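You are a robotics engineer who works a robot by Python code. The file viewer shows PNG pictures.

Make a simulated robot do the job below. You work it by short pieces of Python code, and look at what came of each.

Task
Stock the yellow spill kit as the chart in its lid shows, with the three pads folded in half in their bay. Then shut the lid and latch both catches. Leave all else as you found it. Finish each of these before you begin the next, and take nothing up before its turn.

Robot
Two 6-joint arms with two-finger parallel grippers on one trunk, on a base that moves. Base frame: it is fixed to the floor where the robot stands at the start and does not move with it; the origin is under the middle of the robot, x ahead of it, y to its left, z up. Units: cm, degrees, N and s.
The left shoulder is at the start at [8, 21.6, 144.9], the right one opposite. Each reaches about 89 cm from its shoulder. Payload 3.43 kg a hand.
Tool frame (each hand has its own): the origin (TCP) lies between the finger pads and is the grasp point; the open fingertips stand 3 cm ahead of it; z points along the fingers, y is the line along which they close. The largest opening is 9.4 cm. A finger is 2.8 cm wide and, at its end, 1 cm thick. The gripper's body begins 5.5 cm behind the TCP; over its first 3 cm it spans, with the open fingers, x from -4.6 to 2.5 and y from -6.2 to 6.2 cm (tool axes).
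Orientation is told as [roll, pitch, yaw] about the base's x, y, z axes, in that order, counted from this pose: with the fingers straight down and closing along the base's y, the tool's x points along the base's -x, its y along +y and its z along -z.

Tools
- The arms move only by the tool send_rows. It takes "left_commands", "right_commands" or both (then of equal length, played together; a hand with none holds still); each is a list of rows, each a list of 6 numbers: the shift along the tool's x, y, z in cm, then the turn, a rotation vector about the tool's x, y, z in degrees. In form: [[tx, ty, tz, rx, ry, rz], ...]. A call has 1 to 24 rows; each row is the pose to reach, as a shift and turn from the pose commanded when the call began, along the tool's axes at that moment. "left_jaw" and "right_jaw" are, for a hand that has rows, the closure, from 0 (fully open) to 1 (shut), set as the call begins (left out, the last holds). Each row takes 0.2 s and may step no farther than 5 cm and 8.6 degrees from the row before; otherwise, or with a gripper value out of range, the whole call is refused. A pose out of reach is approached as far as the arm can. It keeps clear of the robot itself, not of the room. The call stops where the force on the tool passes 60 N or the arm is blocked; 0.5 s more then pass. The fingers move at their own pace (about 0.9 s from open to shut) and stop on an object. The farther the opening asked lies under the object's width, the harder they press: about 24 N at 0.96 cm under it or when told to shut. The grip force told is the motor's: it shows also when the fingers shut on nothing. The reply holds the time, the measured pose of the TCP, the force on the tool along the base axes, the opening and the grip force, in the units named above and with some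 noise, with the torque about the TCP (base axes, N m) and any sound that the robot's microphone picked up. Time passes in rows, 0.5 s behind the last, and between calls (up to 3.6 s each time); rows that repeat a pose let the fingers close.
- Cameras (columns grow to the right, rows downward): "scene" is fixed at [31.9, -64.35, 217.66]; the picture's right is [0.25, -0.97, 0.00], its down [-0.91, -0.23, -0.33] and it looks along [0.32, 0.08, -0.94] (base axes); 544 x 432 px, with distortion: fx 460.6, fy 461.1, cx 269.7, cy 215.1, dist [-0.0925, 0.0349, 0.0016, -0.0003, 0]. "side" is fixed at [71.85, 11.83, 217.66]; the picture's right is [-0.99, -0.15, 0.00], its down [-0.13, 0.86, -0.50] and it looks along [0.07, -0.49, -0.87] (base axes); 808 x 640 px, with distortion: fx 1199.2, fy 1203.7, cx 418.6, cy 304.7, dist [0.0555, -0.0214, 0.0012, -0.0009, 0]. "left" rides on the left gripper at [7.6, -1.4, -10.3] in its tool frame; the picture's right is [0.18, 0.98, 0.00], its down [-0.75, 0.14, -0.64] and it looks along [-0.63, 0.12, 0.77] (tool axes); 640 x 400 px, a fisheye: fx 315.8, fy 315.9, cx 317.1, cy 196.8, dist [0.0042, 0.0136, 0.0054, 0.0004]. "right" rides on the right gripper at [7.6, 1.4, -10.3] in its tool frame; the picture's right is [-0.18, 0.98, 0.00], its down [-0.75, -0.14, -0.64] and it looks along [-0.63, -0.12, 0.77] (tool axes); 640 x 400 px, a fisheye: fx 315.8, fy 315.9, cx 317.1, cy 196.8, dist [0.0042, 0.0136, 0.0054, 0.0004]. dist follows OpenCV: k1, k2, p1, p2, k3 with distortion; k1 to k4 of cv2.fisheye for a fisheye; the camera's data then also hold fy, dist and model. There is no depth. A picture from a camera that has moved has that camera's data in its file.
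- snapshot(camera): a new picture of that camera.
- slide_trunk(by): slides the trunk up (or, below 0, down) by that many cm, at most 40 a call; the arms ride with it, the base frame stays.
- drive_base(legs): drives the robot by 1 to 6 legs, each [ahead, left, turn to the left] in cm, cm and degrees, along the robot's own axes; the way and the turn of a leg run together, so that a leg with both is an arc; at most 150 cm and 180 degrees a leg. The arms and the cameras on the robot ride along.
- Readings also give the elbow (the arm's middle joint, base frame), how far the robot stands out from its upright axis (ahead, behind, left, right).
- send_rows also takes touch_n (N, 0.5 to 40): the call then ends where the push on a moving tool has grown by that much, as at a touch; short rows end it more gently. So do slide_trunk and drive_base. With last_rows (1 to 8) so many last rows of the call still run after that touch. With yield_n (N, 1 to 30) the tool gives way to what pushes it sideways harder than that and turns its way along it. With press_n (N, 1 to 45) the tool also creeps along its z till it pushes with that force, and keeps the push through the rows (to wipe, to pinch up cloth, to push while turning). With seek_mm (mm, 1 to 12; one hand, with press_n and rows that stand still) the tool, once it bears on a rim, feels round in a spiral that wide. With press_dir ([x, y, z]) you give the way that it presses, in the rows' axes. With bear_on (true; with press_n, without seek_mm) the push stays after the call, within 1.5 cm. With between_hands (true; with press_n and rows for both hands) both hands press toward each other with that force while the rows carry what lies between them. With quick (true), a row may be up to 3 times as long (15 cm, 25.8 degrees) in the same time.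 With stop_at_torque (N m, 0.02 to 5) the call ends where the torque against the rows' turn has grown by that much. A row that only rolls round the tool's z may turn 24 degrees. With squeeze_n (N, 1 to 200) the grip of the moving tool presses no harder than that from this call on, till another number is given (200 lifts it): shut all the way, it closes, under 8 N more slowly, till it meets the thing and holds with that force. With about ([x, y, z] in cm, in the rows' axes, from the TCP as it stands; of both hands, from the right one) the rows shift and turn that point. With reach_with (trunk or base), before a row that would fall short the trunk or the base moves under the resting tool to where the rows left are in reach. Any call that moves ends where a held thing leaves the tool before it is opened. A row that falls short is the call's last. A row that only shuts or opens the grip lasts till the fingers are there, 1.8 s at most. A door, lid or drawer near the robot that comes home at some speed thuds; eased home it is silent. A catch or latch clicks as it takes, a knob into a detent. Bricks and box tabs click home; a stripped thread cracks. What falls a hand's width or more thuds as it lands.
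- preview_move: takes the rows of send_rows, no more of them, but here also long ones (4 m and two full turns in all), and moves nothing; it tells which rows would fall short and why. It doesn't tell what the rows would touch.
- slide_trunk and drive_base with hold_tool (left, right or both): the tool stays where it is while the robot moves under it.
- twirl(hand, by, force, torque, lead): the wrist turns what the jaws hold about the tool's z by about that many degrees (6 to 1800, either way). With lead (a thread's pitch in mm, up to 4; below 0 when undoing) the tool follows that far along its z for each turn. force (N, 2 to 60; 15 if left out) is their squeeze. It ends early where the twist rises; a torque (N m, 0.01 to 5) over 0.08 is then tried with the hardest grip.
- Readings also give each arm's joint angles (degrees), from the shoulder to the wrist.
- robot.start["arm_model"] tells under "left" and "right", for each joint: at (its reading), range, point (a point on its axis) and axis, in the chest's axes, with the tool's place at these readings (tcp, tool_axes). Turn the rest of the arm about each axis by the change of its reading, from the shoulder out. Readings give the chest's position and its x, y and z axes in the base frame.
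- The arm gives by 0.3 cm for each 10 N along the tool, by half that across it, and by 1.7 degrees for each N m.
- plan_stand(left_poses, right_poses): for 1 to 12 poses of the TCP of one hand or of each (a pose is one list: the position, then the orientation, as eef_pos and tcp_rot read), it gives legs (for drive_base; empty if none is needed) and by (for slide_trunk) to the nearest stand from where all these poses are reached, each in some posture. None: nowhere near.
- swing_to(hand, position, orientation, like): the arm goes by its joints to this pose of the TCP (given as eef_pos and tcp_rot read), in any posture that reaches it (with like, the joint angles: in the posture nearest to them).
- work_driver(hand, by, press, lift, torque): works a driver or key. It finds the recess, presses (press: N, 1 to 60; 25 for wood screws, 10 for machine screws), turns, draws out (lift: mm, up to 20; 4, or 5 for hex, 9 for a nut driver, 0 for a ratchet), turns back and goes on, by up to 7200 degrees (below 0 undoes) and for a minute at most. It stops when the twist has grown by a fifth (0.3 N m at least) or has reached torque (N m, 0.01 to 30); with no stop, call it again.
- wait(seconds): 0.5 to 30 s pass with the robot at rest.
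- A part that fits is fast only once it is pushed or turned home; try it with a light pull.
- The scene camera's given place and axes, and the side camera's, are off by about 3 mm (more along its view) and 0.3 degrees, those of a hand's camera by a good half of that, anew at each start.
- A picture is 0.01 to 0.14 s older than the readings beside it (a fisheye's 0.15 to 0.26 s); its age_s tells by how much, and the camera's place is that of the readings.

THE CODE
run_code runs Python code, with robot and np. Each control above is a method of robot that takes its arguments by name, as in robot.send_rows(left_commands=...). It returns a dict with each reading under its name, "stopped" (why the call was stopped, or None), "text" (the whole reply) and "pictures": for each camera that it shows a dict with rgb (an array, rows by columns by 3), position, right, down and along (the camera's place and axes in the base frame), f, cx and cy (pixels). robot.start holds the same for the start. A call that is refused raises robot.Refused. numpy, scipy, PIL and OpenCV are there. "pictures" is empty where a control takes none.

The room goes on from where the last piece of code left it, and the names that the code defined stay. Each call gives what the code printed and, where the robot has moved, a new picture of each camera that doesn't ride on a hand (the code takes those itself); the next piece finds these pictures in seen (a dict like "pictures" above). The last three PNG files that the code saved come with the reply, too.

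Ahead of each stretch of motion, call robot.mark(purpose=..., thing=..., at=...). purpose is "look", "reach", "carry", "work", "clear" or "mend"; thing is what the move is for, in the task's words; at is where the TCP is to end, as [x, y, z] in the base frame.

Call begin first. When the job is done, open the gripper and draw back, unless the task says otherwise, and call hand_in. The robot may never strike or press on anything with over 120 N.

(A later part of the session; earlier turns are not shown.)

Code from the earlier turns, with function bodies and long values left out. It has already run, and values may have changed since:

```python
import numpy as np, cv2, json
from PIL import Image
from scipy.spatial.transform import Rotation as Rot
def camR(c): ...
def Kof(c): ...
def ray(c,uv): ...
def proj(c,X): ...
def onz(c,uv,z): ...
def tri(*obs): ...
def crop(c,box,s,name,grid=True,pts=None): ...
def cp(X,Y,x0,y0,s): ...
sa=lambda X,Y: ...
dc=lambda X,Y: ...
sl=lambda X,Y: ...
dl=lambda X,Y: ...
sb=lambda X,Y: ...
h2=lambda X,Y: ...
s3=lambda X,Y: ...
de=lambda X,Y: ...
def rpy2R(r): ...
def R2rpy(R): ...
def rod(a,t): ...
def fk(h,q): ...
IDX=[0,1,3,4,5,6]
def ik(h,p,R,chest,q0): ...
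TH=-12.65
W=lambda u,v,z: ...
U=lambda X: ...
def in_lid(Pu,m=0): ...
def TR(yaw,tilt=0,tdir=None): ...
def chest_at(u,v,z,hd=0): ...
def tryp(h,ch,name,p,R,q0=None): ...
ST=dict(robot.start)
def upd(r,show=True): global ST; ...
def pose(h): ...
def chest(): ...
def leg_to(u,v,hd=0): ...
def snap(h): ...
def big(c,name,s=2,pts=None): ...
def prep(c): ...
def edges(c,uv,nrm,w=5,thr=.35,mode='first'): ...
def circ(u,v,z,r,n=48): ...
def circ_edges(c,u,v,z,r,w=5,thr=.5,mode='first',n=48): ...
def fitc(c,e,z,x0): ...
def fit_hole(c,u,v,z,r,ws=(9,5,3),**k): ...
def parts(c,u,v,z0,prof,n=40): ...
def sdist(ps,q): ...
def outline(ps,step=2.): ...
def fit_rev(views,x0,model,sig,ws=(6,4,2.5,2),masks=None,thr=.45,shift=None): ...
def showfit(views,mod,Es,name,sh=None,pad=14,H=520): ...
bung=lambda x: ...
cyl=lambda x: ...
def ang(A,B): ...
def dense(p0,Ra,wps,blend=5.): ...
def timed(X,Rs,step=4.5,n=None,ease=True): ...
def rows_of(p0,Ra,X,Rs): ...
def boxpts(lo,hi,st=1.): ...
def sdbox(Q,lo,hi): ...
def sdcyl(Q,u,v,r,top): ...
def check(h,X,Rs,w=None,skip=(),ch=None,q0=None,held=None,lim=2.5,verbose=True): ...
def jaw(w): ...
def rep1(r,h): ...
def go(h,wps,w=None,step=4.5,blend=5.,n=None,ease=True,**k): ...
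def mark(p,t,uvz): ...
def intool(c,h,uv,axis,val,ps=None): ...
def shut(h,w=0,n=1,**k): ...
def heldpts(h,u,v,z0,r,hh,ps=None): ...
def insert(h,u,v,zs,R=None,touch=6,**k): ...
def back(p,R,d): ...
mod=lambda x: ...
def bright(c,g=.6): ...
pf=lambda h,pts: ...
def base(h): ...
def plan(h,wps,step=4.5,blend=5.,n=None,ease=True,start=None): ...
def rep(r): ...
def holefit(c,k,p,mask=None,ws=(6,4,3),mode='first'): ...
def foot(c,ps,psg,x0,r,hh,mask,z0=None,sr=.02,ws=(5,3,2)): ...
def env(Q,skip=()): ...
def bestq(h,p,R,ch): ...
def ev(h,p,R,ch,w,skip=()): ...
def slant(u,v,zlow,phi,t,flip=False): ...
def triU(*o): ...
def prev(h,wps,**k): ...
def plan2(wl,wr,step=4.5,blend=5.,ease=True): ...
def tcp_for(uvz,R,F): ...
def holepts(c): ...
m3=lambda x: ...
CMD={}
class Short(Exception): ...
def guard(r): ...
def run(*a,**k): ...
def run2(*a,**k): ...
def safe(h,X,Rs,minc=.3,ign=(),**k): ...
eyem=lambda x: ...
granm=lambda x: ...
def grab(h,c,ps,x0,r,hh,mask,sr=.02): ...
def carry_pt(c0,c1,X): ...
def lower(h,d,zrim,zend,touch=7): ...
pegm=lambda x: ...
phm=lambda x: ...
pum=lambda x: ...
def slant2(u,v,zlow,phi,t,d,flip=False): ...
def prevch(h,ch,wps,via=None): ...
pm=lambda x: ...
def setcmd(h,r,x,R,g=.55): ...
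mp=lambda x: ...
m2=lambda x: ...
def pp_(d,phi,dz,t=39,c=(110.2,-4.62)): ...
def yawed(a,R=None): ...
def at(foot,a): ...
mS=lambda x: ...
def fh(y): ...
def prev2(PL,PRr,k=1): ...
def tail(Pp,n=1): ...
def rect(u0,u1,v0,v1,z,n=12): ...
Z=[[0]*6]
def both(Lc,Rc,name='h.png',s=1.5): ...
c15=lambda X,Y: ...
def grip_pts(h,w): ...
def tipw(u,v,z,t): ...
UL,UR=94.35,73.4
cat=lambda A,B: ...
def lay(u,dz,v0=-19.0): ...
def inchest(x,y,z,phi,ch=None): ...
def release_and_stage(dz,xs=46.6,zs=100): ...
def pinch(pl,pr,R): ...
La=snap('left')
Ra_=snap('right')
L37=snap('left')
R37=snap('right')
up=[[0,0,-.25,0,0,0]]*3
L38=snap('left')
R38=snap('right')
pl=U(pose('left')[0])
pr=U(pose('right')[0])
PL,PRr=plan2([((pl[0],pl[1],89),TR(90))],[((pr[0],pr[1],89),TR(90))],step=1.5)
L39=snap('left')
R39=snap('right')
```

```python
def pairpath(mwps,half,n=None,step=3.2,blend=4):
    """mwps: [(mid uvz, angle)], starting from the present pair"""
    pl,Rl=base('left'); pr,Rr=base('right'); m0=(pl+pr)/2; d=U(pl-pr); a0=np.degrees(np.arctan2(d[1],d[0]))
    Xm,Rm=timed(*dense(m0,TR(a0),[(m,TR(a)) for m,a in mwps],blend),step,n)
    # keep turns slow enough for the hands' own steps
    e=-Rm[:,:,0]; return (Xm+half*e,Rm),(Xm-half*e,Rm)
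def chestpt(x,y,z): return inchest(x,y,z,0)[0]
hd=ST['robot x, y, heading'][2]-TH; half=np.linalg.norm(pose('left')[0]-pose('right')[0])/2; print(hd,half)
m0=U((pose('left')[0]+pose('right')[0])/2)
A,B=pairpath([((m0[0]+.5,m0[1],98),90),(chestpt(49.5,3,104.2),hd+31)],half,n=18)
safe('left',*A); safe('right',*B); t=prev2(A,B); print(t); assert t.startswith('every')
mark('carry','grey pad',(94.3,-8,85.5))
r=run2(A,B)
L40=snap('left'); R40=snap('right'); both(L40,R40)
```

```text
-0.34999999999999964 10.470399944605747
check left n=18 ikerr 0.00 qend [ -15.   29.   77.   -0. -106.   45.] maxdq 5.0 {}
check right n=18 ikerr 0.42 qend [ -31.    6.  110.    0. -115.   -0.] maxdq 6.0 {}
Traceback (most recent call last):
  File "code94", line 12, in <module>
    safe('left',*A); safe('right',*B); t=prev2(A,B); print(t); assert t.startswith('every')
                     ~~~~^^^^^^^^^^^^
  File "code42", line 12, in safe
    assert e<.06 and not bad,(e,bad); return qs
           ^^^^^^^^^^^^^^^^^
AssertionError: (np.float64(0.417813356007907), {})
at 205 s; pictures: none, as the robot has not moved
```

```python
def lean(Pp,t0,t1):
    n=len(Pp[0]); ts=np.linspace(t0,t1,n+1)[1:]; Rs=np.array([R@rod(np.array([0,1.,0]),np.radians(t)) for R,t in zip(Pp[1],ts)])
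    return Pp[0]+3*(Pp[1][:,:,2]-Rs[:,:,2]),Rs
A,B=pairpath([((m0[0]+.5,m0[1],98),90),(chestpt(45.5,4.7,104.3),hd+31)],half,n=18)
A=lean(A,0,6);B=lean(B,0,6); print(U(A[1][-1][:,2]),U(B[1][-1][:,2]))
safe('left',*A); safe('right',*B); t=prev2(A,B); print(t); assert t.startswith('every')
mark('carry','grey pad',(94.3,-8,85.5))
r=run2(A,B)
L40=snap('left'); R40=snap('right'); both(L40,R40)
```

```text
[-0.09 -0.05 -0.99] [-0.09 -0.05 -0.99]
check left n=18 ikerr 0.00 qend [ -12.   25.   84.    4. -113.   44.] maxdq 5.0 {}
check right n=18 ikerr 2.38 qend [ -36.    3.  112.    1. -115.    5.] maxdq 7.0 {}
Traceback (most recent call last):
  File "code95", line 7, in <module>
    safe('left',*A); safe('right',*B); t=prev2(A,B); print(t); assert t.startswith('every')
                     ~~~~^^^^^^^^^^^^
  File "code42", line 12, in safe
    assert e<.06 and not bad,(e,bad); return qs
           ^^^^^^^^^^^^^^^^^
AssertionError: (np.float64(2.3800419368450716), {})
at 205 s; pictures: none, as the robot has not moved
```

```python
A,B=pairpath([((m0[0]+.5,m0[1],98),90),(chestpt(45.5,4.7,104.3),hd+31)],half,n=18)
A=lean(A,0,-6);B=lean(B,0,-6); print(U(A[1][-1][:,2]),U(B[1][-1][:,2]))
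safe('left',*A); safe('right',*B); t=prev2(A,B); print(t); assert t.startswith('every')
mark('carry','grey pad',(94.3,-8,85.5))
r=run2(A,B)
L40=snap('left'); R40=snap('right'); both(L40,R40)
```

```text
[ 0.09  0.05 -0.99] [ 0.09  0.05 -0.99]
check left n=18 ikerr 0.00 qend [ -16.   19.   92.   -5. -107.   45.] maxdq 5.0 {}
check right n=18 ikerr 0.00 qend [ -37.   -1.  119.   -1. -112.    6.] maxdq 7.0 {}
every row is in reach
t=209.2 stop=None
 l uvz=[ 85.09  58.4  104.24] rot=[-0.1, -6.0, 18.1] F=[0.34 1.2  0.6 ] w=0.55 g=4.0 q=[-15.9, 19.0, 0.0, 92.5, -4.5, -107.2, 45.4]
 r uvz=[ 66.99  47.68 104.2 ] rot=[0.0, -5.6, 18.1] F=[-0.46 -1.13 -0.8 ] w=0.42 g=23.9 q=[-36.7, -0.9, 0.0, 118.3, -0.6, -111.8, 5.5]
at 210 s; pictures: scene, side, h.png
```

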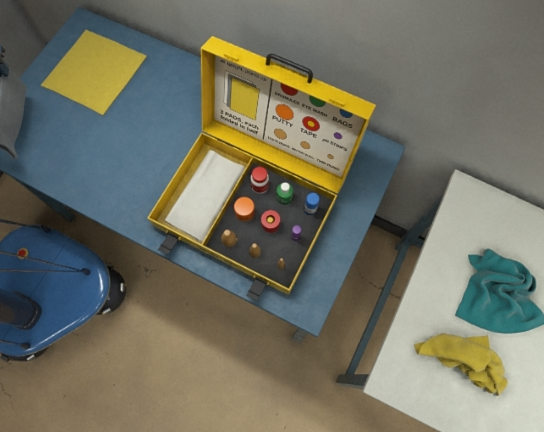

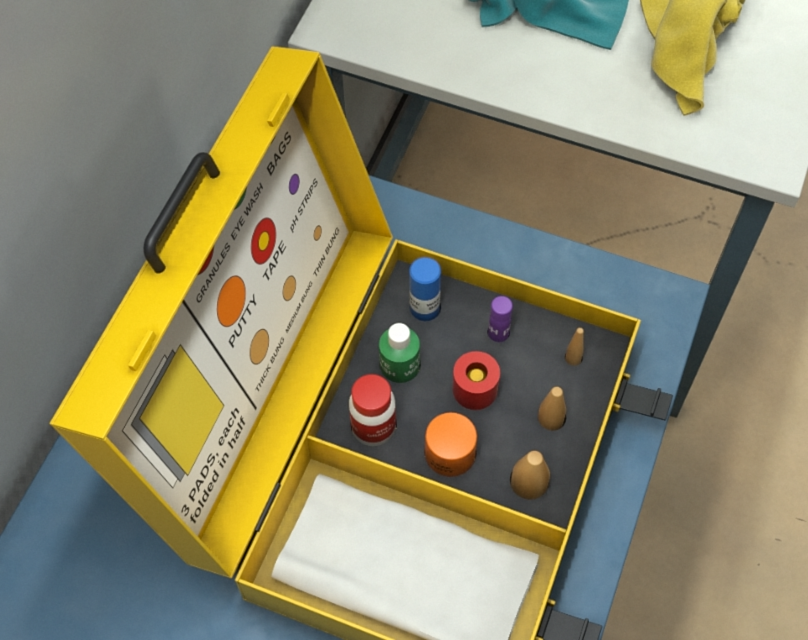

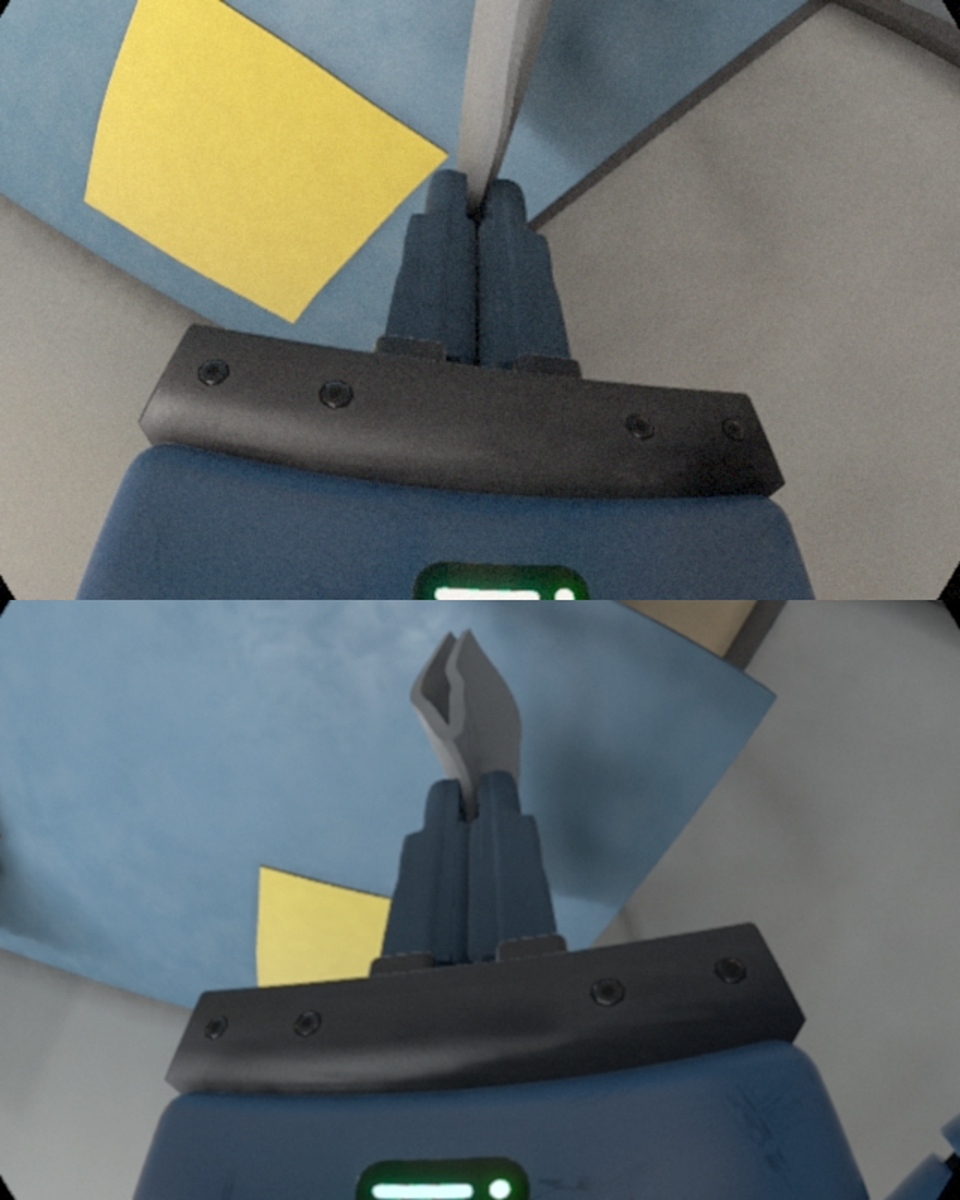

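```python
print(ST['robot x, y, heading'], U(chest()[0]), U(pose('left')[0]), U(pose('right')[0]), ST['left_grip_width'], ST['right_grip_width'])
print(leg_to(42.4,12,-31))
mark('carry','grey pad',(84,-6,104))
r=upd(robot.drive_base(legs=[leg_to(42.4,12,-31)])); CMD.clear()
print(U(pose('left')[0]), U(pose('right')[0]))
robot.wait(seconds=0.5) if False else None
Lc=snap('left'); Rc=snap('right'); both(Lc,Rc)
```

```text
[40.78, 40.82, -13.0] [ 30.79  48.57 149.55] [ 85.09  58.4  104.24] [ 66.99  47.68 104.2 ] 0.55 0.42
[21.30462073609045, -32.66029104791087, -30.650000000000002]
t=213.2 stop=None
 l uvz=[ 94.27  -7.36 104.2 ] rot=[0.0, -6.0, -12.5] F=[0.09 0.53 1.2 ] w=0.55 g=3.3 q=[-15.9, 18.9, 0.0, 92.5, -4.5, -107.2, 45.4]
 r uvz=[ 73.22  -7.38 104.17] rot=[0.1, -6.0, -12.6] F=[-1.55 -0.86 -2.4 ] w=0.42 g=23.7 q=[-36.7, -1.1, 0.0, 118.6, -0.7, -111.5, 5.5]
[ 94.27  -7.36 104.2 ] [ 73.22  -7.38 104.17]
at 214 s; pictures: scene, side, h.png
```

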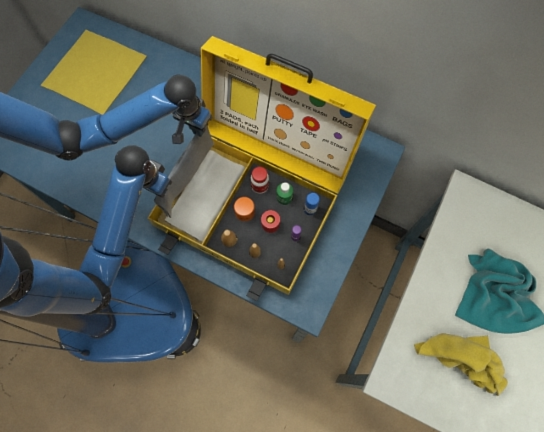

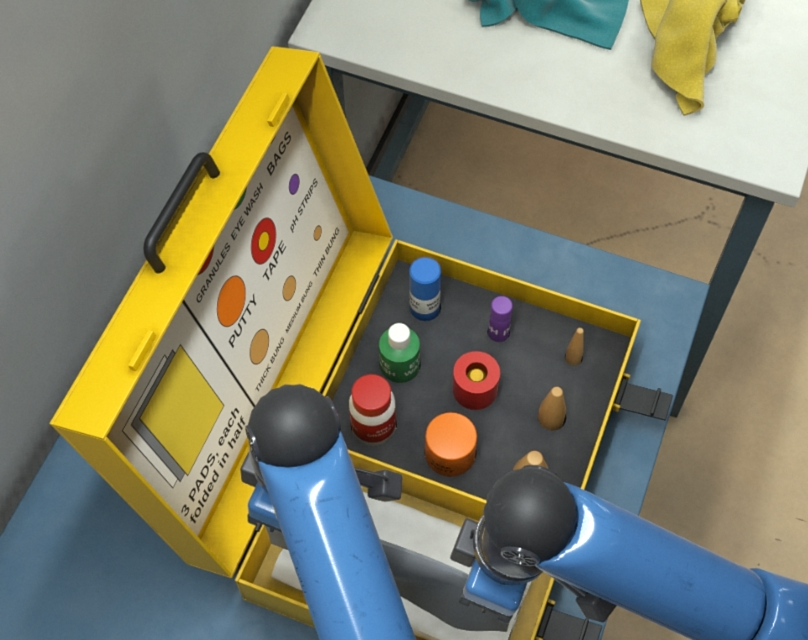

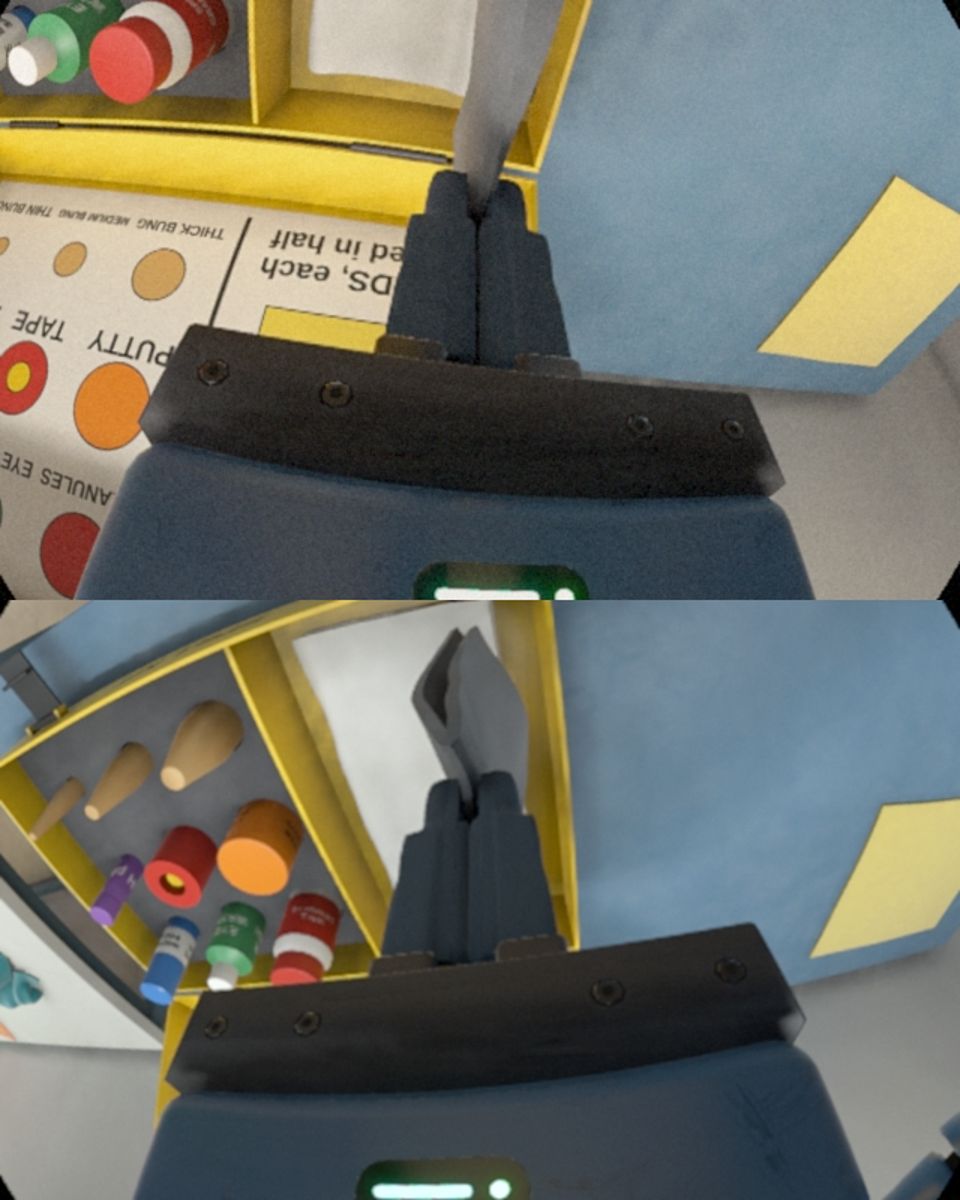

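```python
print(UL,UR)
PL,PR=plan2([tipw(UL,-16.5,99.6,0),tipw(UL,-18.9,95.4,0)],[tipw(UR,-16.5,99.6,0),tipw(UR,-18.9,95.4,0)],step=2.2)
for x,R in zip(*PL): print(np.round(U(x+3*R[:,2]),1),end=' ')
safe('left',*PL); safe('right',*PR); t=prev2(PL,PR); print(t)
assert t.startswith('every')
mark('carry','grey pad',(83.9,-18.9,98.4))
r=run2(tail(PL),tail(PR))
Lc=snap('left'); Rc=snap('right'); both(Lc,Rc)
```

```text
94.35 73.4
[ 94.6  -8.5 101. ] [ 94.5 -10.4 100.7] [ 94.5 -12.4 100.3] [ 94.4 -14.5  99.9] [ 94.3 -16.4  99.1] [ 94.3 -17.7  97.5] [ 94.4 -18.5  96.1] [ 94.4 -18.9  95.4] check left n=8 ikerr 0.00 qend [-22.  37.  53.   0. -90.  53.] maxdq 7.0 {}
check right n=8 ikerr 0.00 qend [ -18.    1.  105.   -0. -107.  -13.] maxdq 3.0 {}
every row is in reach
t=220.1 stop=None
 l uvz=[ 94.34 -18.72  98.41] rot=[0.0, -0.1, -12.8] F=[-0.61 -0.03  0.3 ] w=0.55 g=3.5 q=[-22.4, 36.8, 0.0, 53.1, -0.1, -89.7, 53.1]
 r uvz=[ 73.39 -18.79  98.42] rot=[-0.2, 0.1, -12.9] F=[-1.08  0.68 -2.6 ] w=0.42 g=24.3 q=[-17.8, 1.2, 0.0, 105.4, -0.2, -106.7, -12.9]
at 220 s; pictures: scene, side, h.png
```

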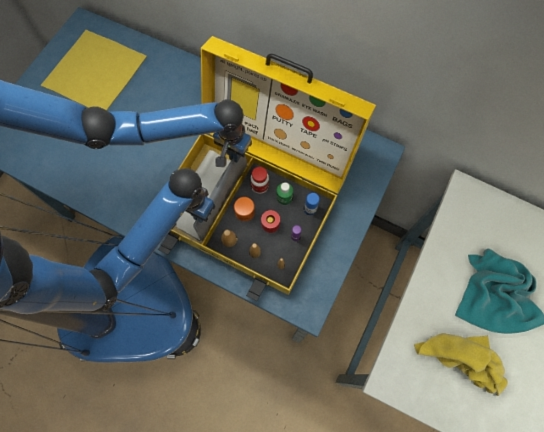

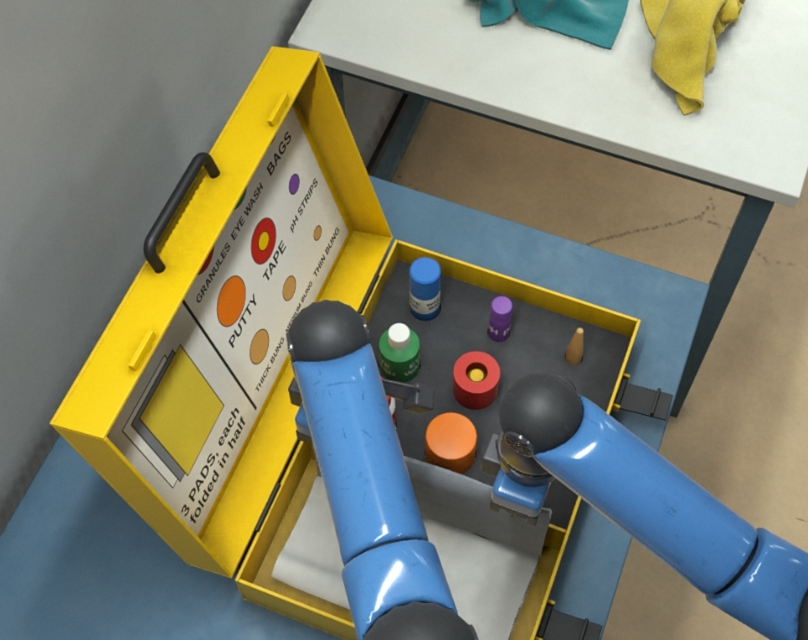

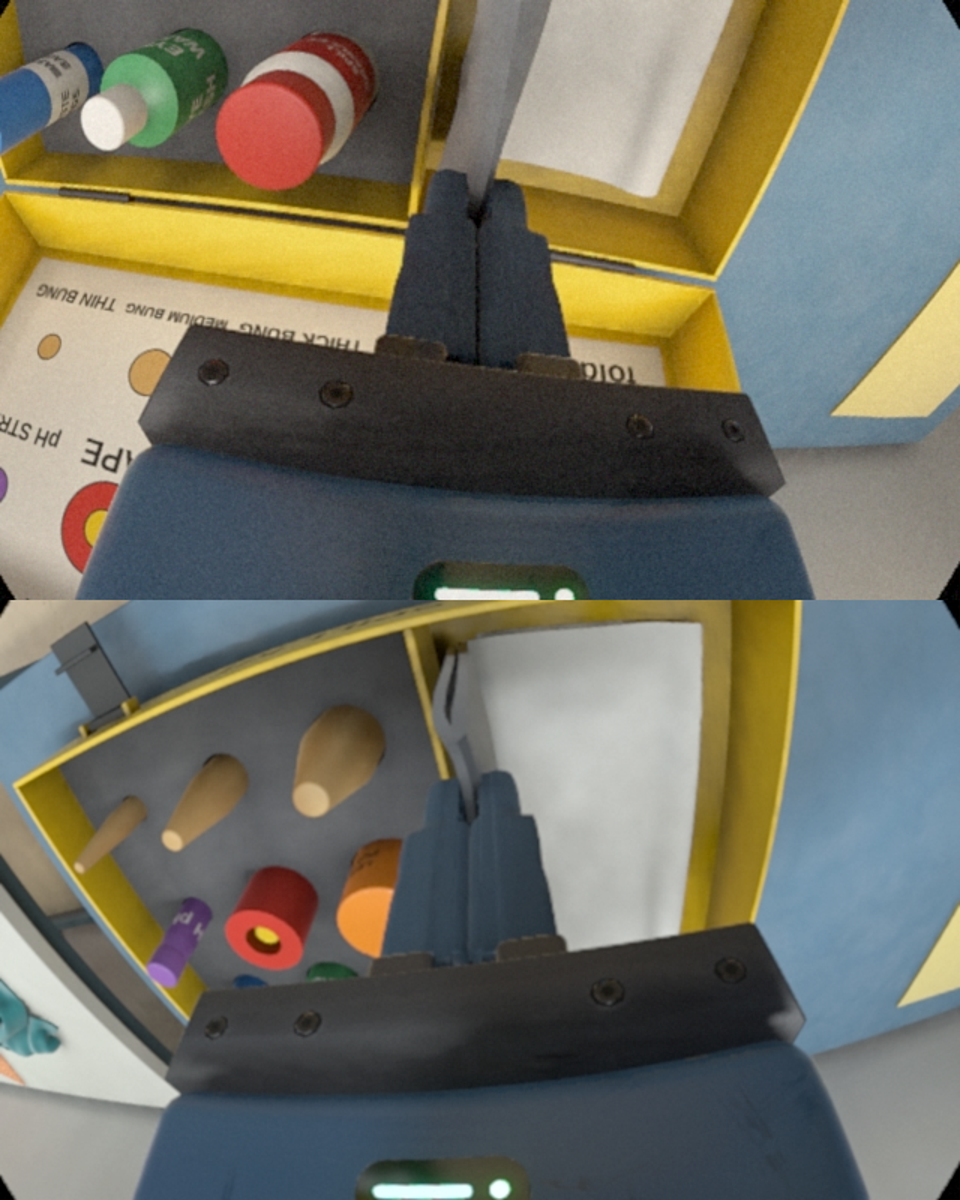

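```python
for nm,C,px in [('R near div',Rc,(470/1.5,(638-600)/1.5)),('R near wall',Rc,(702/1.5,(622-600)/1.5)),('L far wall',Lc,(657/1.5,195/1.5))]:
    try: print(nm,np.round(U(onz(C,px,81.5)),1))
    except Exception as e: print(e)
def lay2(u,z0,L,v0=-19.0,te=14,vend=-7.3):
    return [tipw(u,v0+.7,z0+L+.25-.7,1),tipw(u,v0+4.0,z0+L+.75-4.0,5),tipw(u,v0+8.2,z0+L+1.05-8.2,10),tipw(u,vend,z0+1.55,te)]
A=plan('left',lay2(UL,81.6,12.7),n=13); B=plan('right',lay2(UR,81.6,12.7),n=13)
for x,R in zip(*A): print(np.round(U(x+3*R[:,2]),1),end=' ')
check('left',*A,w=2.2); check('right',*B,w=2.2); print(prev2(A,B))
```

```text
R near div [ 69.8 -18.4  81.5]
R near wall [70.4 -4.9 81.5]
L far wall [98.3 -5.6 81.5]
[ 94.3 -18.5  94.6] [ 94.3 -17.9  93.5] [ 94.4 -16.8  92.5] [ 94.4 -15.7  91.6] [ 94.4 -14.6  90.6] [ 94.4 -13.5  89.6] [ 94.4 -12.4  88.7] [ 94.4 -11.4  87.6] [ 94.4 -10.4  86.6] [94.4 -9.4 85.5] [94.4 -8.4 84.4] [94.4 -7.7 83.6] [94.4 -7.3 83.1] check left n=13 ikerr 0.00 qend [ -9.  16.  63.  11. -70.  37.] maxdq 3.0 {'fing-kit': (0.1, 12), 'body-lid': (2.4, 12), 'fing-table': (2.1, 12)}
check right n=13 ikerr 0.00 qend [-45.   2.  81. -14. -87.  16.] maxdq 3.0 {'fing-kit': (0.1, 12), 'fing-table': (2.1, 12)}
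every row is in reach
at 220 s; pictures: scene, side
```

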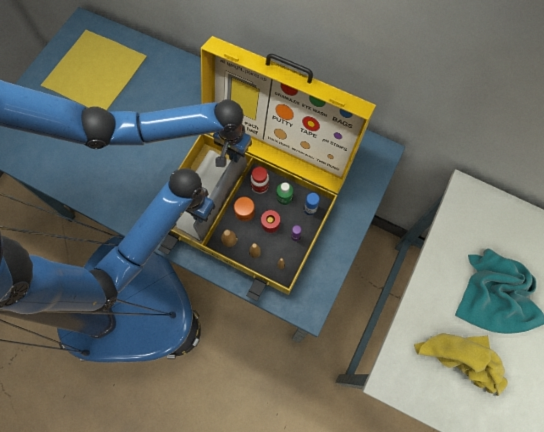

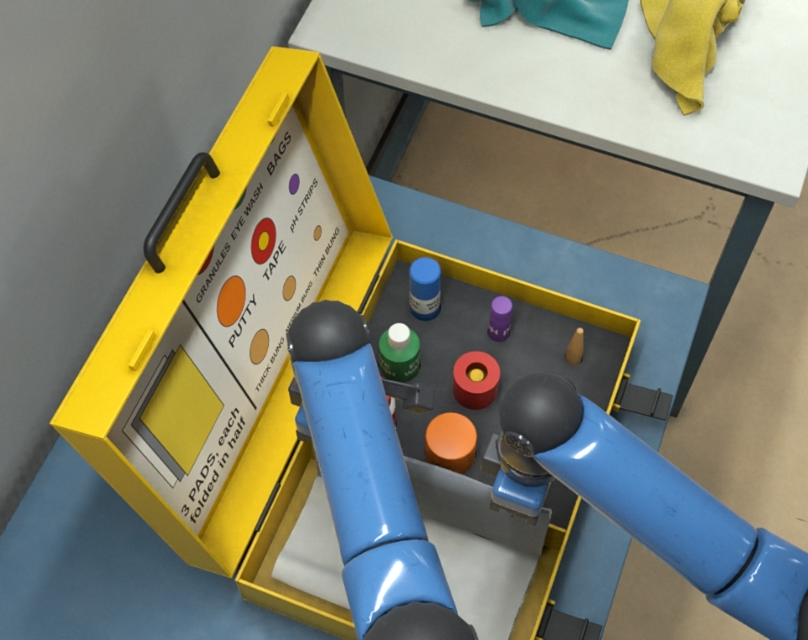

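```python
A=plan('left',lay2(UL,81.6,12.7,te=14,vend=-7.6),n=13); B=plan('right',lay2(UR,81.6,12.7,te=14,vend=-7.6),n=13)
safe('left',*A,w=2.0); safe('right',*B,w=2.0); t=prev2(A,B); assert t.startswith('every')
mark('work','grey pad',(83.9,-6.9,86))
r=run2(tail(A),tail(B))
Lc=snap('left'); Rc=snap('right'); both(Lc,Rc)
```

```text
check left n=13 ikerr 0.00 qend [ -9.  16.  62.  11. -70.  37.] maxdq 3.0 {'fing-kit': (0.4, 12), 'body-lid': (2.4, 12), 'fing-table': (2.1, 12)}
check right n=13 ikerr 0.00 qend [-45.   2.  81. -14. -87.  15.] maxdq 3.0 {'fing-kit': (0.4, 12), 'fing-table': (2.1, 12)}
t=223.8 stop=None
 l uvz=[94.24 -6.85 86.11] rot=[-14.2, 0.2, -12.5] F=[0. 0. 0.] w=0.55 g=3.8 q=[-9.1, 16.1, 0.0, 62.7, 11.6, -70.1, 36.9]
 r uvz=[73.35 -6.74 86.06] rot=[-13.9, -0.3, -12.7] F=[-0.6  1.3  0.8] w=0.42 g=23.9 q=[-45.0, 1.8, 0.0, 81.3, -13.6, -86.4, 15.5]
at 224 s; pictures: scene, side, h.png
```

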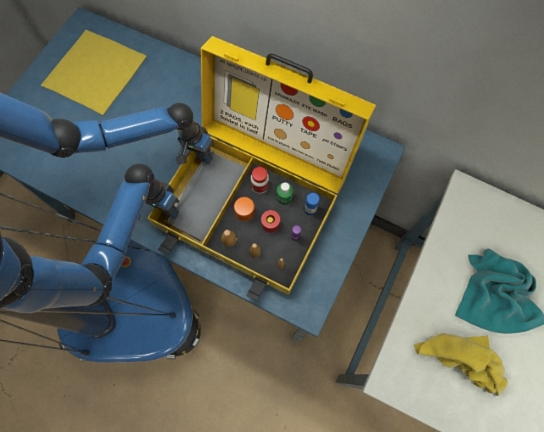

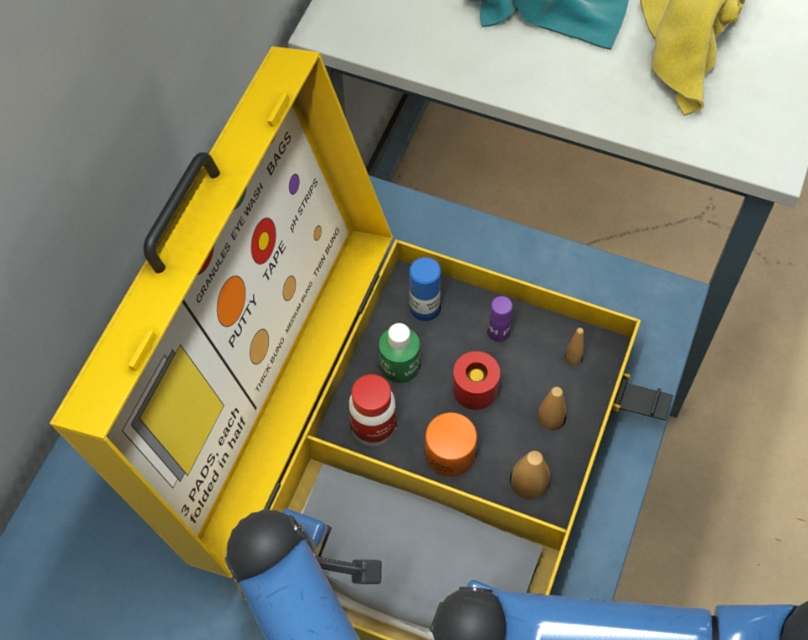

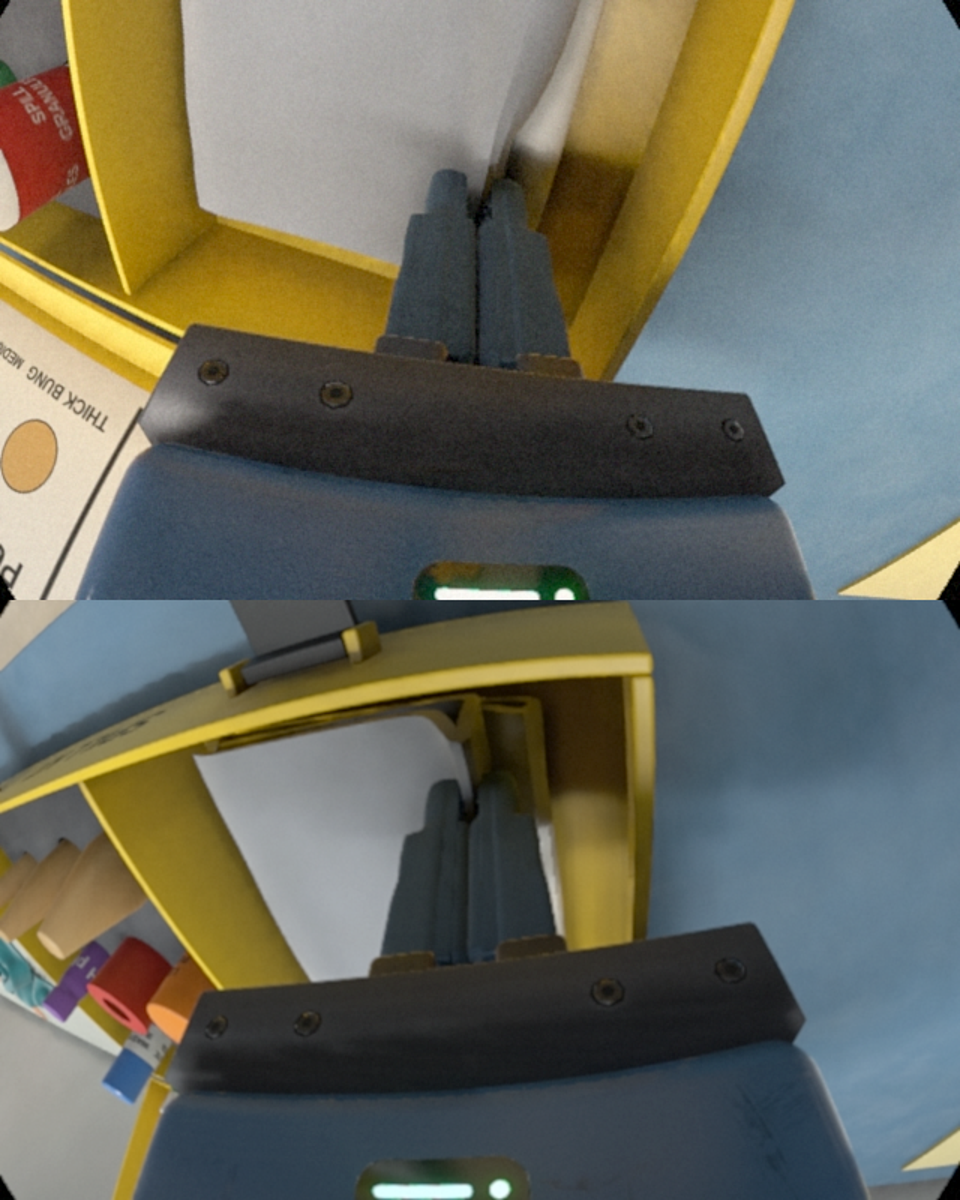

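```python
Sc=seen['scene']
def ych(u,v,z,hd,pts):
    ch=chest_at(u,v,z,hd); out=[]
    for h,p,R in pts:
        q,e,_=ik(h,W(*p),R,ch,ST[h+'_joint angles']); out.append((h[0],round(float(e),2),np.round(q[IDX]).tolist()))
    return out
for zt in (149.5,142,138,135):
  for st in [(48,32),(47,33),(48,36)]:
    print(zt,st,ych(*st,zt,0,[('left',(107.8,59.1,83.3),TR(90)),('right',(107.8,38.1,83.3),TR(90))]))
print(ST['text'][-900:])
```

```text
149.5 (48, 32) [('l', 0.74, [6.0, 43.0, 12.0, -0.0, -54.0, 84.0]), ('r', 4.82, [-28.0, 45.0, 13.0, 0.0, -49.0, -62.0])]
149.5 (47, 33) [('l', 1.28, [5.0, 43.0, 12.0, -0.0, -53.0, 85.0]), ('r', 5.1, [-27.0, 45.0, 12.0, 0.0, -49.0, -63.0])]
149.5 (48, 36) [('l', 0.58, [2.0, 43.0, 12.0, -0.0, -54.0, 88.0]), ('r', 3.71, [-25.0, 44.0, 12.0, 0.0, -51.0, -65.0])]
142 (48, 32) [('l', 0.0, [6.0, 30.0, 51.0, -0.0, -81.0, 84.0]), ('r', 1.28, [-28.0, 51.0, 12.0, 0.0, -61.0, -62.0])]
142 (47, 33) [('l', 0.0, [5.0, 32.0, 47.0, -0.0, -79.0, 85.0]), ('r', 1.56, [-27.0, 51.0, 12.0, 0.0, -60.0, -63.0])]
142 (48, 36) [('l', 0.0, [2.0, 29.0, 52.0, -0.0, -81.0, 88.0]), ('r', 0.15, [-25.0, 50.0, 12.0, 0.0, -62.0, -65.0])]
138 (48, 32) [('l', 0.0, [6.0, 28.0, 61.0, -0.0, -89.0, 84.0]), ('r', 0.0, [-28.0, 48.0, 25.0, 0.0, -73.0, -62.0])]
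138 (47, 33) [('l', 0.0, [5.0, 30.0, 58.0, -0.0, -88.0, 85.0]), ('r', 0.0, [-27.0, 52.0, 17.0, 0.0, -69.0, -63.0])]
138 (48, 36) [('l', 0.0, [2.0, 28.0, 62.0, -0.0, -90.0, 88.0]), ('r', 0.0, [-25.0, 40.0, 40.0, 0.0, -80.0, -65.0])]
135 (48, 32) [('l', 0.0, [6.0, 28.0, 67.0, -0.0, -95.0, 84.0]), ('r', 0.0, [-28.0, 44.0, 39.0, 0.0, -83.0, -62.0])]
135 (47, 33) [('l', 0.0, [5.0, 30.0, 64.0, -0.0, -94.0, 85.0]), ('r', 0.0, [-27.0, 45.0, 37.0, 0.0, -82.0, -63.0])]
135 (48, 36) [('l', 0.0, [2.0, 27.0, 68.0, -0.0, -95.0, 88.0]), ('r', 0.0, [-25.0, 38.0, 49.0, 0.0, -87.0, -65.0])]
 0.2, -12.5]
left_wrist_force: [0.0, 0.0, 0.0]
left_wrist_torque: [-0.08, -0.11, 0.03]
left_grip_width: 0.55
left_gripper_force: 3.8
left_joint angles: [-9.1, 16.1, 0.0, 62.7, 11.6, -70.1, 36.9]
left_elbow: [73.1, 1.8, 115.8]
right_eef_pos: [70.09, -22.64, 86.06]
right_tcp_rot: [-13.9, -0.3, -12.7]
right_wrist_force: [-0.3, 1.4, 0.8]
right_wrist_torque: [-0.34, -0.27, 0.04]
right_grip_width: 0.42
right_gripper_force: 23.9
right_joint angles: [-45.0, 1.8, 0.0, 81.3, -13.6, -86.4, 15.5]
right_elbow: [40.0, -18.6, 113.5]
left joints allow a turn about the tool's z of: [210.0, -130.0]
right joints allow a turn about the tool's z of: [150.0, -180.0]
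trunk travel left (down, up): [-82.7, 1.3]
robot x, y, heading: [44.33, 2.38, -43.4]
stands out: [58.0, 38.0, 35.0, 34.0]
chest position: [44.17, 2.43, 149.55]
chest axes: [[0.7253, -0.6885, -0.0001], [0.6885, 0.7253, 0.0001], [0.0, -0.0002, 1.0]]
at 224 s; pictures: none, as the robot has not moved
```

```python
from PIL import ImageDraw
im=Image.fromarray(Sc['rgb']).resize((1632,1296),Image.BICUBIC); d=ImageDraw.Draw(im)
x,y,a=ST['robot x, y, heading']; Rb=Rot.from_euler('z',a,degrees=True).as_matrix()
def rp(px,py,z): return np.array([x,y,0])+Rb@np.array([px,py,z])
for z,c in [(0,'red'),(20,'lime'),(50,'cyan'),(80,'yellow'),(110,'white')]:
    P=proj(Sc,np.array([rp(10*np.cos(t),10*np.sin(t),z) for t in np.linspace(0,6.283,30)]))*3+1
    d.line([tuple(p) for p in P],fill=c,width=2)
P=proj(Sc,np.array([rp(*p,18) for p in [(24,30),(24,-30),(-38,-30),(-38,30),(24,30)]]))*3+1; d.line([tuple(p) for p in P],fill='orange',width=2)
im.crop((0,300,900,1296)).save('a.png')
for st in [(48,29,12),(46,29,12),(45,30,12),(46,30,15)]:
  for zt in (138,135):
    print(zt,st,ych(st[0],st[1],zt,st[2],[('left',(107.8,59.1,83.3),TR(90)),('right',(107.8,38.1,83.3),TR(90))]))
```

```text
138 (48, 29, 12) [('l', 0.0, [-5.0, 40.0, 40.0, -0.0, -80.0, 83.0]), ('r', 0.0, [-19.0, 36.0, 48.0, 0.0, -84.0, -59.0])]
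135 (48, 29, 12) [('l', 0.0, [-5.0, 38.0, 49.0, -0.0, -87.0, 83.0]), ('r', 0.0, [-19.0, 35.0, 56.0, 0.0, -90.0, -59.0])]
138 (46, 29, 12) [('l', 0.0, [-5.0, 50.0, 22.0, -0.0, -72.0, 83.0]), ('r', 0.0, [-18.0, 41.0, 39.0, 0.0, -80.0, -60.0])]
135 (46, 29, 12) [('l', 0.0, [-5.0, 44.0, 38.0, -0.0, -82.0, 83.0]), ('r', 0.0, [-18.0, 39.0, 48.0, 0.0, -87.0, -60.0])]
138 (45, 30, 12) [('l', 0.39, [-6.0, 54.0, 12.0, -0.0, -66.0, 84.0]), ('r', 0.0, [-17.0, 42.0, 36.0, 0.0, -79.0, -61.0])]
135 (45, 30, 12) [('l', 0.0, [-6.0, 48.0, 31.0, -0.0, -79.0, 84.0]), ('r', 0.0, [-17.0, 40.0, 46.0, 0.0, -86.0, -61.0])]
138 (46, 30, 15) [('l', 0.51, [-9.0, 54.0, 12.0, -0.0, -66.0, 84.0]), ('r', 0.0, [-14.0, 36.0, 48.0, 0.0, -84.0, -61.0])]
135 (46, 30, 15) [('l', 0.0, [-9.0, 49.0, 30.0, -0.0, -78.0, 84.0]), ('r', 0.0, [-14.0, 35.0, 56.0, 0.0, -90.0, -61.0])]
at 224 s; pictures: a.png
```

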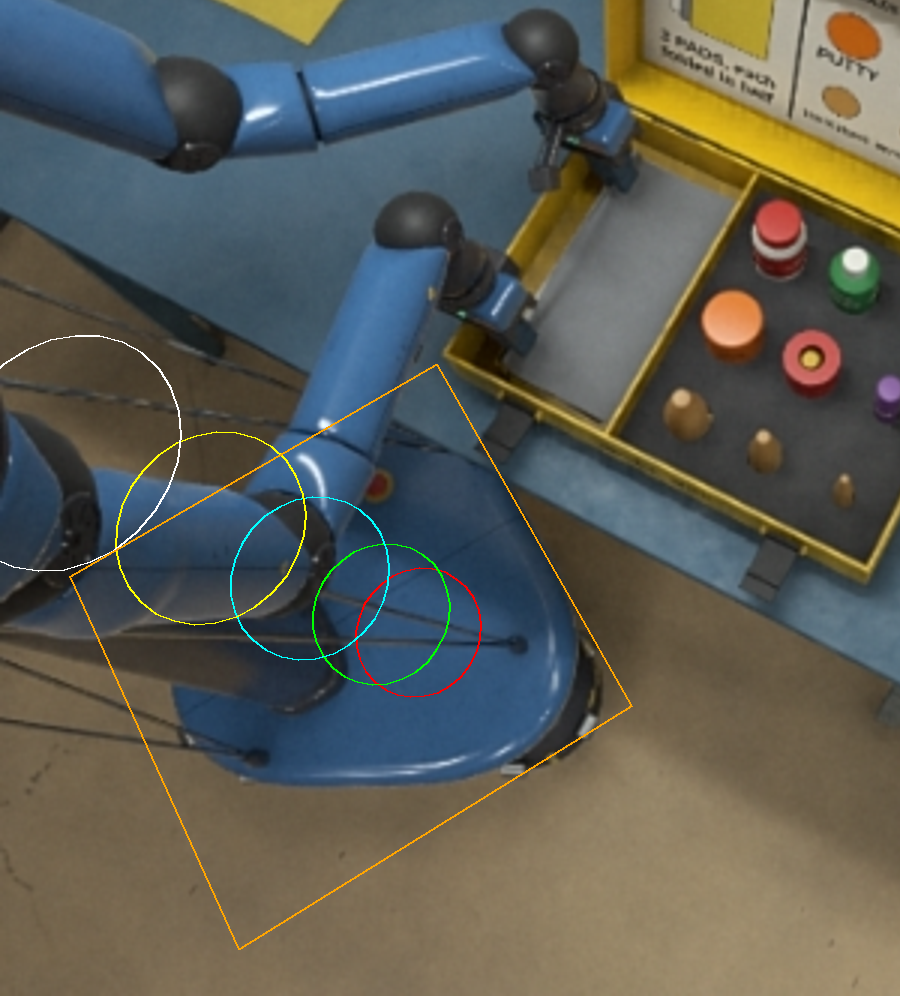

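```python
wl=[tipw(UL,-7.0,88.2,12),tipw(UL-.5,-6,93,5),inchest(46.6,10.5,104.5,78)]; wr=[tipw(UR,-7.0,88.2,12),tipw(UR,-7,93,5),inchest(46.6,-10.5,104.5,78)]
A=plan('left',wl[:2],n=5,ease=False); B=plan('right',wr[:2],n=5,ease=False)
A=cat(A,plan('left',wl[2:],start=(A[0][-1],A[1][-1]),n=9)); B=cat(B,plan('right',wr[2:],start=(B[0][-1],B[1][-1]),n=9))
qa=check('left',*A,w=2.0); qb=check('right',*B,w=2.0); t=prev2(A,B); print(t,np.linalg.norm(A[0]-B[0],axis=1).min())
print(np.round(qa[2][:,IDX]),np.round(qb[2][:,IDX]))
```

```text
check left n=14 ikerr 0.25 qend [ -16.   10.  106.    0. -115.   94.] maxdq 7.0 {'fing-kit': (0.8, 0)}
check right n=14 ikerr 0.26 qend [ -16.   10.  106.    0. -115.  -62.] maxdq 10.0 {'fing-kit': (0.7, 0)}
every row is in reach 18.275997279007818
[[  -9.   15.   68.   11.  -75.   38.]
 [  -9.   15.   72.   10.  -79.   39.]
 [ -10.   14.   76.    8.  -84.   40.]
 [ -11.   15.   80.    6.  -89.   42.]
 [ -12.   15.   83.    4.  -95.   43.]
 [ -12.   15.   85.    3.  -96.   47.]
 [ -12.   14.   88.    3.  -99.   53.]
 [ -13.   13.   91.    2. -101.   60.]
 [ -14.   12.   94.    2. -104.   66.]
 [ -14.   11.   97.    1. -107.   73.]
 [ -15.   11.  100.    1. -110.   80.]
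 [ -15.   10.  103.    0. -112.   86.]
 [ -16.   10.  105.    0. -115.   91.]
 [ -16.   10.  106.    0. -115.   94.]] [[ -45.    1.   86.  -13.  -90.   14.]
 [ -44.    1.   90.  -12.  -94.   13.]
 [ -44.    0.   94.  -11.  -97.   12.]
 [ -42.    0.   98.   -8. -100.   10.]
 [ -40.   -0.  102.   -5. -103.    8.]
 [ -38.    0.  103.   -5. -104.    3.]
 [ -35.    1.  104.   -4. -105.   -6.]
 [ -32.    2.  106.   -4. -107.  -15.]
 [ -28.    3.  106.   -3. -108.  -25.]
 [ -25.    4.  107.   -2. -110.  -34.]
 [ -22.    6.  107.   -1. -112.  -43.]
 [ -19.    8.  106.   -1. -114.  -52.]
 [ -17.    9.  106.   -0. -115.  -59.]
 [ -16.   10.  106.    0. -115.  -62.]]
at 224 s; pictures: scene, side
```

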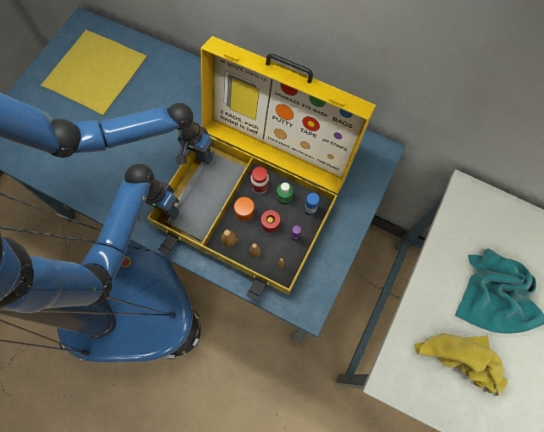

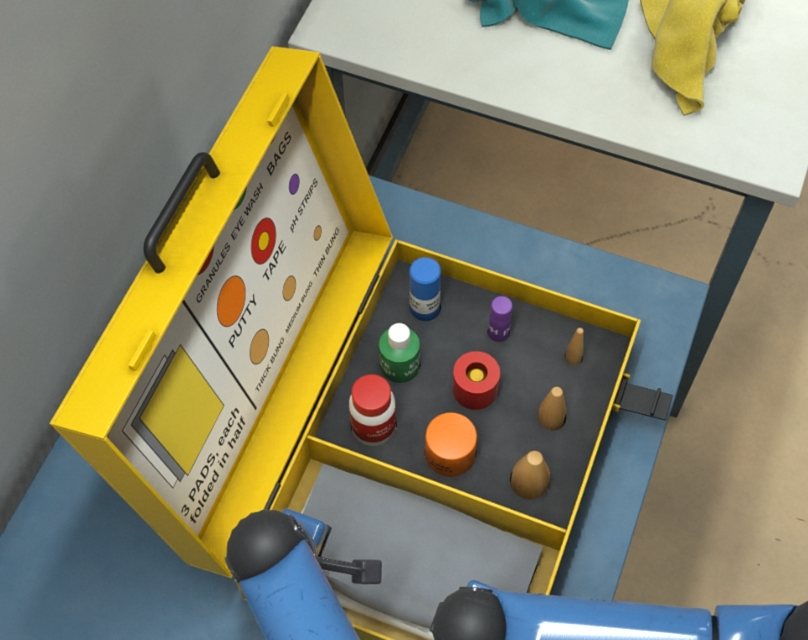

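```python
wl=[tipw(UL,-7.0,88.2,12),tipw(UL-.5,-6,93,5),inchest(50,10.5,102,78)]; wr=[tipw(UR,-7.0,88.2,12),tipw(UR,-7,93,5),inchest(50,-10.5,102,78)]
A=plan('left',wl[:2],n=5,ease=False); B=plan('right',wr[:2],n=5,ease=False)
A=cat(A,plan('left',wl[2:],start=(A[0][-1],A[1][-1]),n=10)); B=cat(B,plan('right',wr[2:],start=(B[0][-1],B[1][-1]),n=10))
safe('left',*A,w=2.0); safe('right',*B,w=2.0); t=prev2(A,B); print(t); assert t.startswith('every')
mark('clear','grey pad',np.mean([wl[2][0],wr[2][0]],0))
upd(robot.send_rows(left_commands=Z,right_commands=Z,left_jaw=jaw(2.0),right_jaw=jaw(2.0)))
r=run2(A,B)
Lc=snap('left'); Rc=snap('right'); both(Lc,Rc)
```

```text
check left n=15 ikerr 0.00 qend [ -15.   14.   96.    0. -110.   93.] maxdq 6.0 {'fing-kit': (0.8, 0)}
check right n=15 ikerr 0.00 qend [ -15.   14.   96.    0. -110.  -63.] maxdq 9.0 {'fing-kit': (0.7, 0)}
every row is in reach
t=224.5 stop=None
 l uvz=[94.35 -6.81 86.08] rot=[-14.2, 0.2, -12.5] F=[ 0.12 -1.    0.1 ] w=2.06 g=0.1 q=[-9.0, 16.3, 0.0, 62.5, 11.6, -70.1, 36.8]
 r uvz=[73.39 -6.74 86.11] rot=[-14.1, 0.1, -12.7] F=[ 0.04 -0.2  -0.1 ] w=2.02 g=0.0 q=[-45.0, 2.2, 0.0, 81.0, -13.7, -86.9, 15.4]
t=227.9 stop=None
 l uvz=[ 90.93  -4.59 102.  ] rot=[0.2, -0.2, 34.5] F=[-0.22 -0.87  1.5 ] w=2.06 g=0.1 q=[-14.8, 14.0, 0.0, 95.7, -0.2, -109.9, 92.8]
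 r uvz=[ 80.15 -22.65 101.99] rot=[0.2, -0.1, 34.8] F=[-2.23 -0.09 -1.  ] w=2.02 g=0.1 q=[-14.7, 14.0, 0.0, 95.7, 0.1, -109.8, -63.6]
at 228 s; pictures: scene, side, h.png
```

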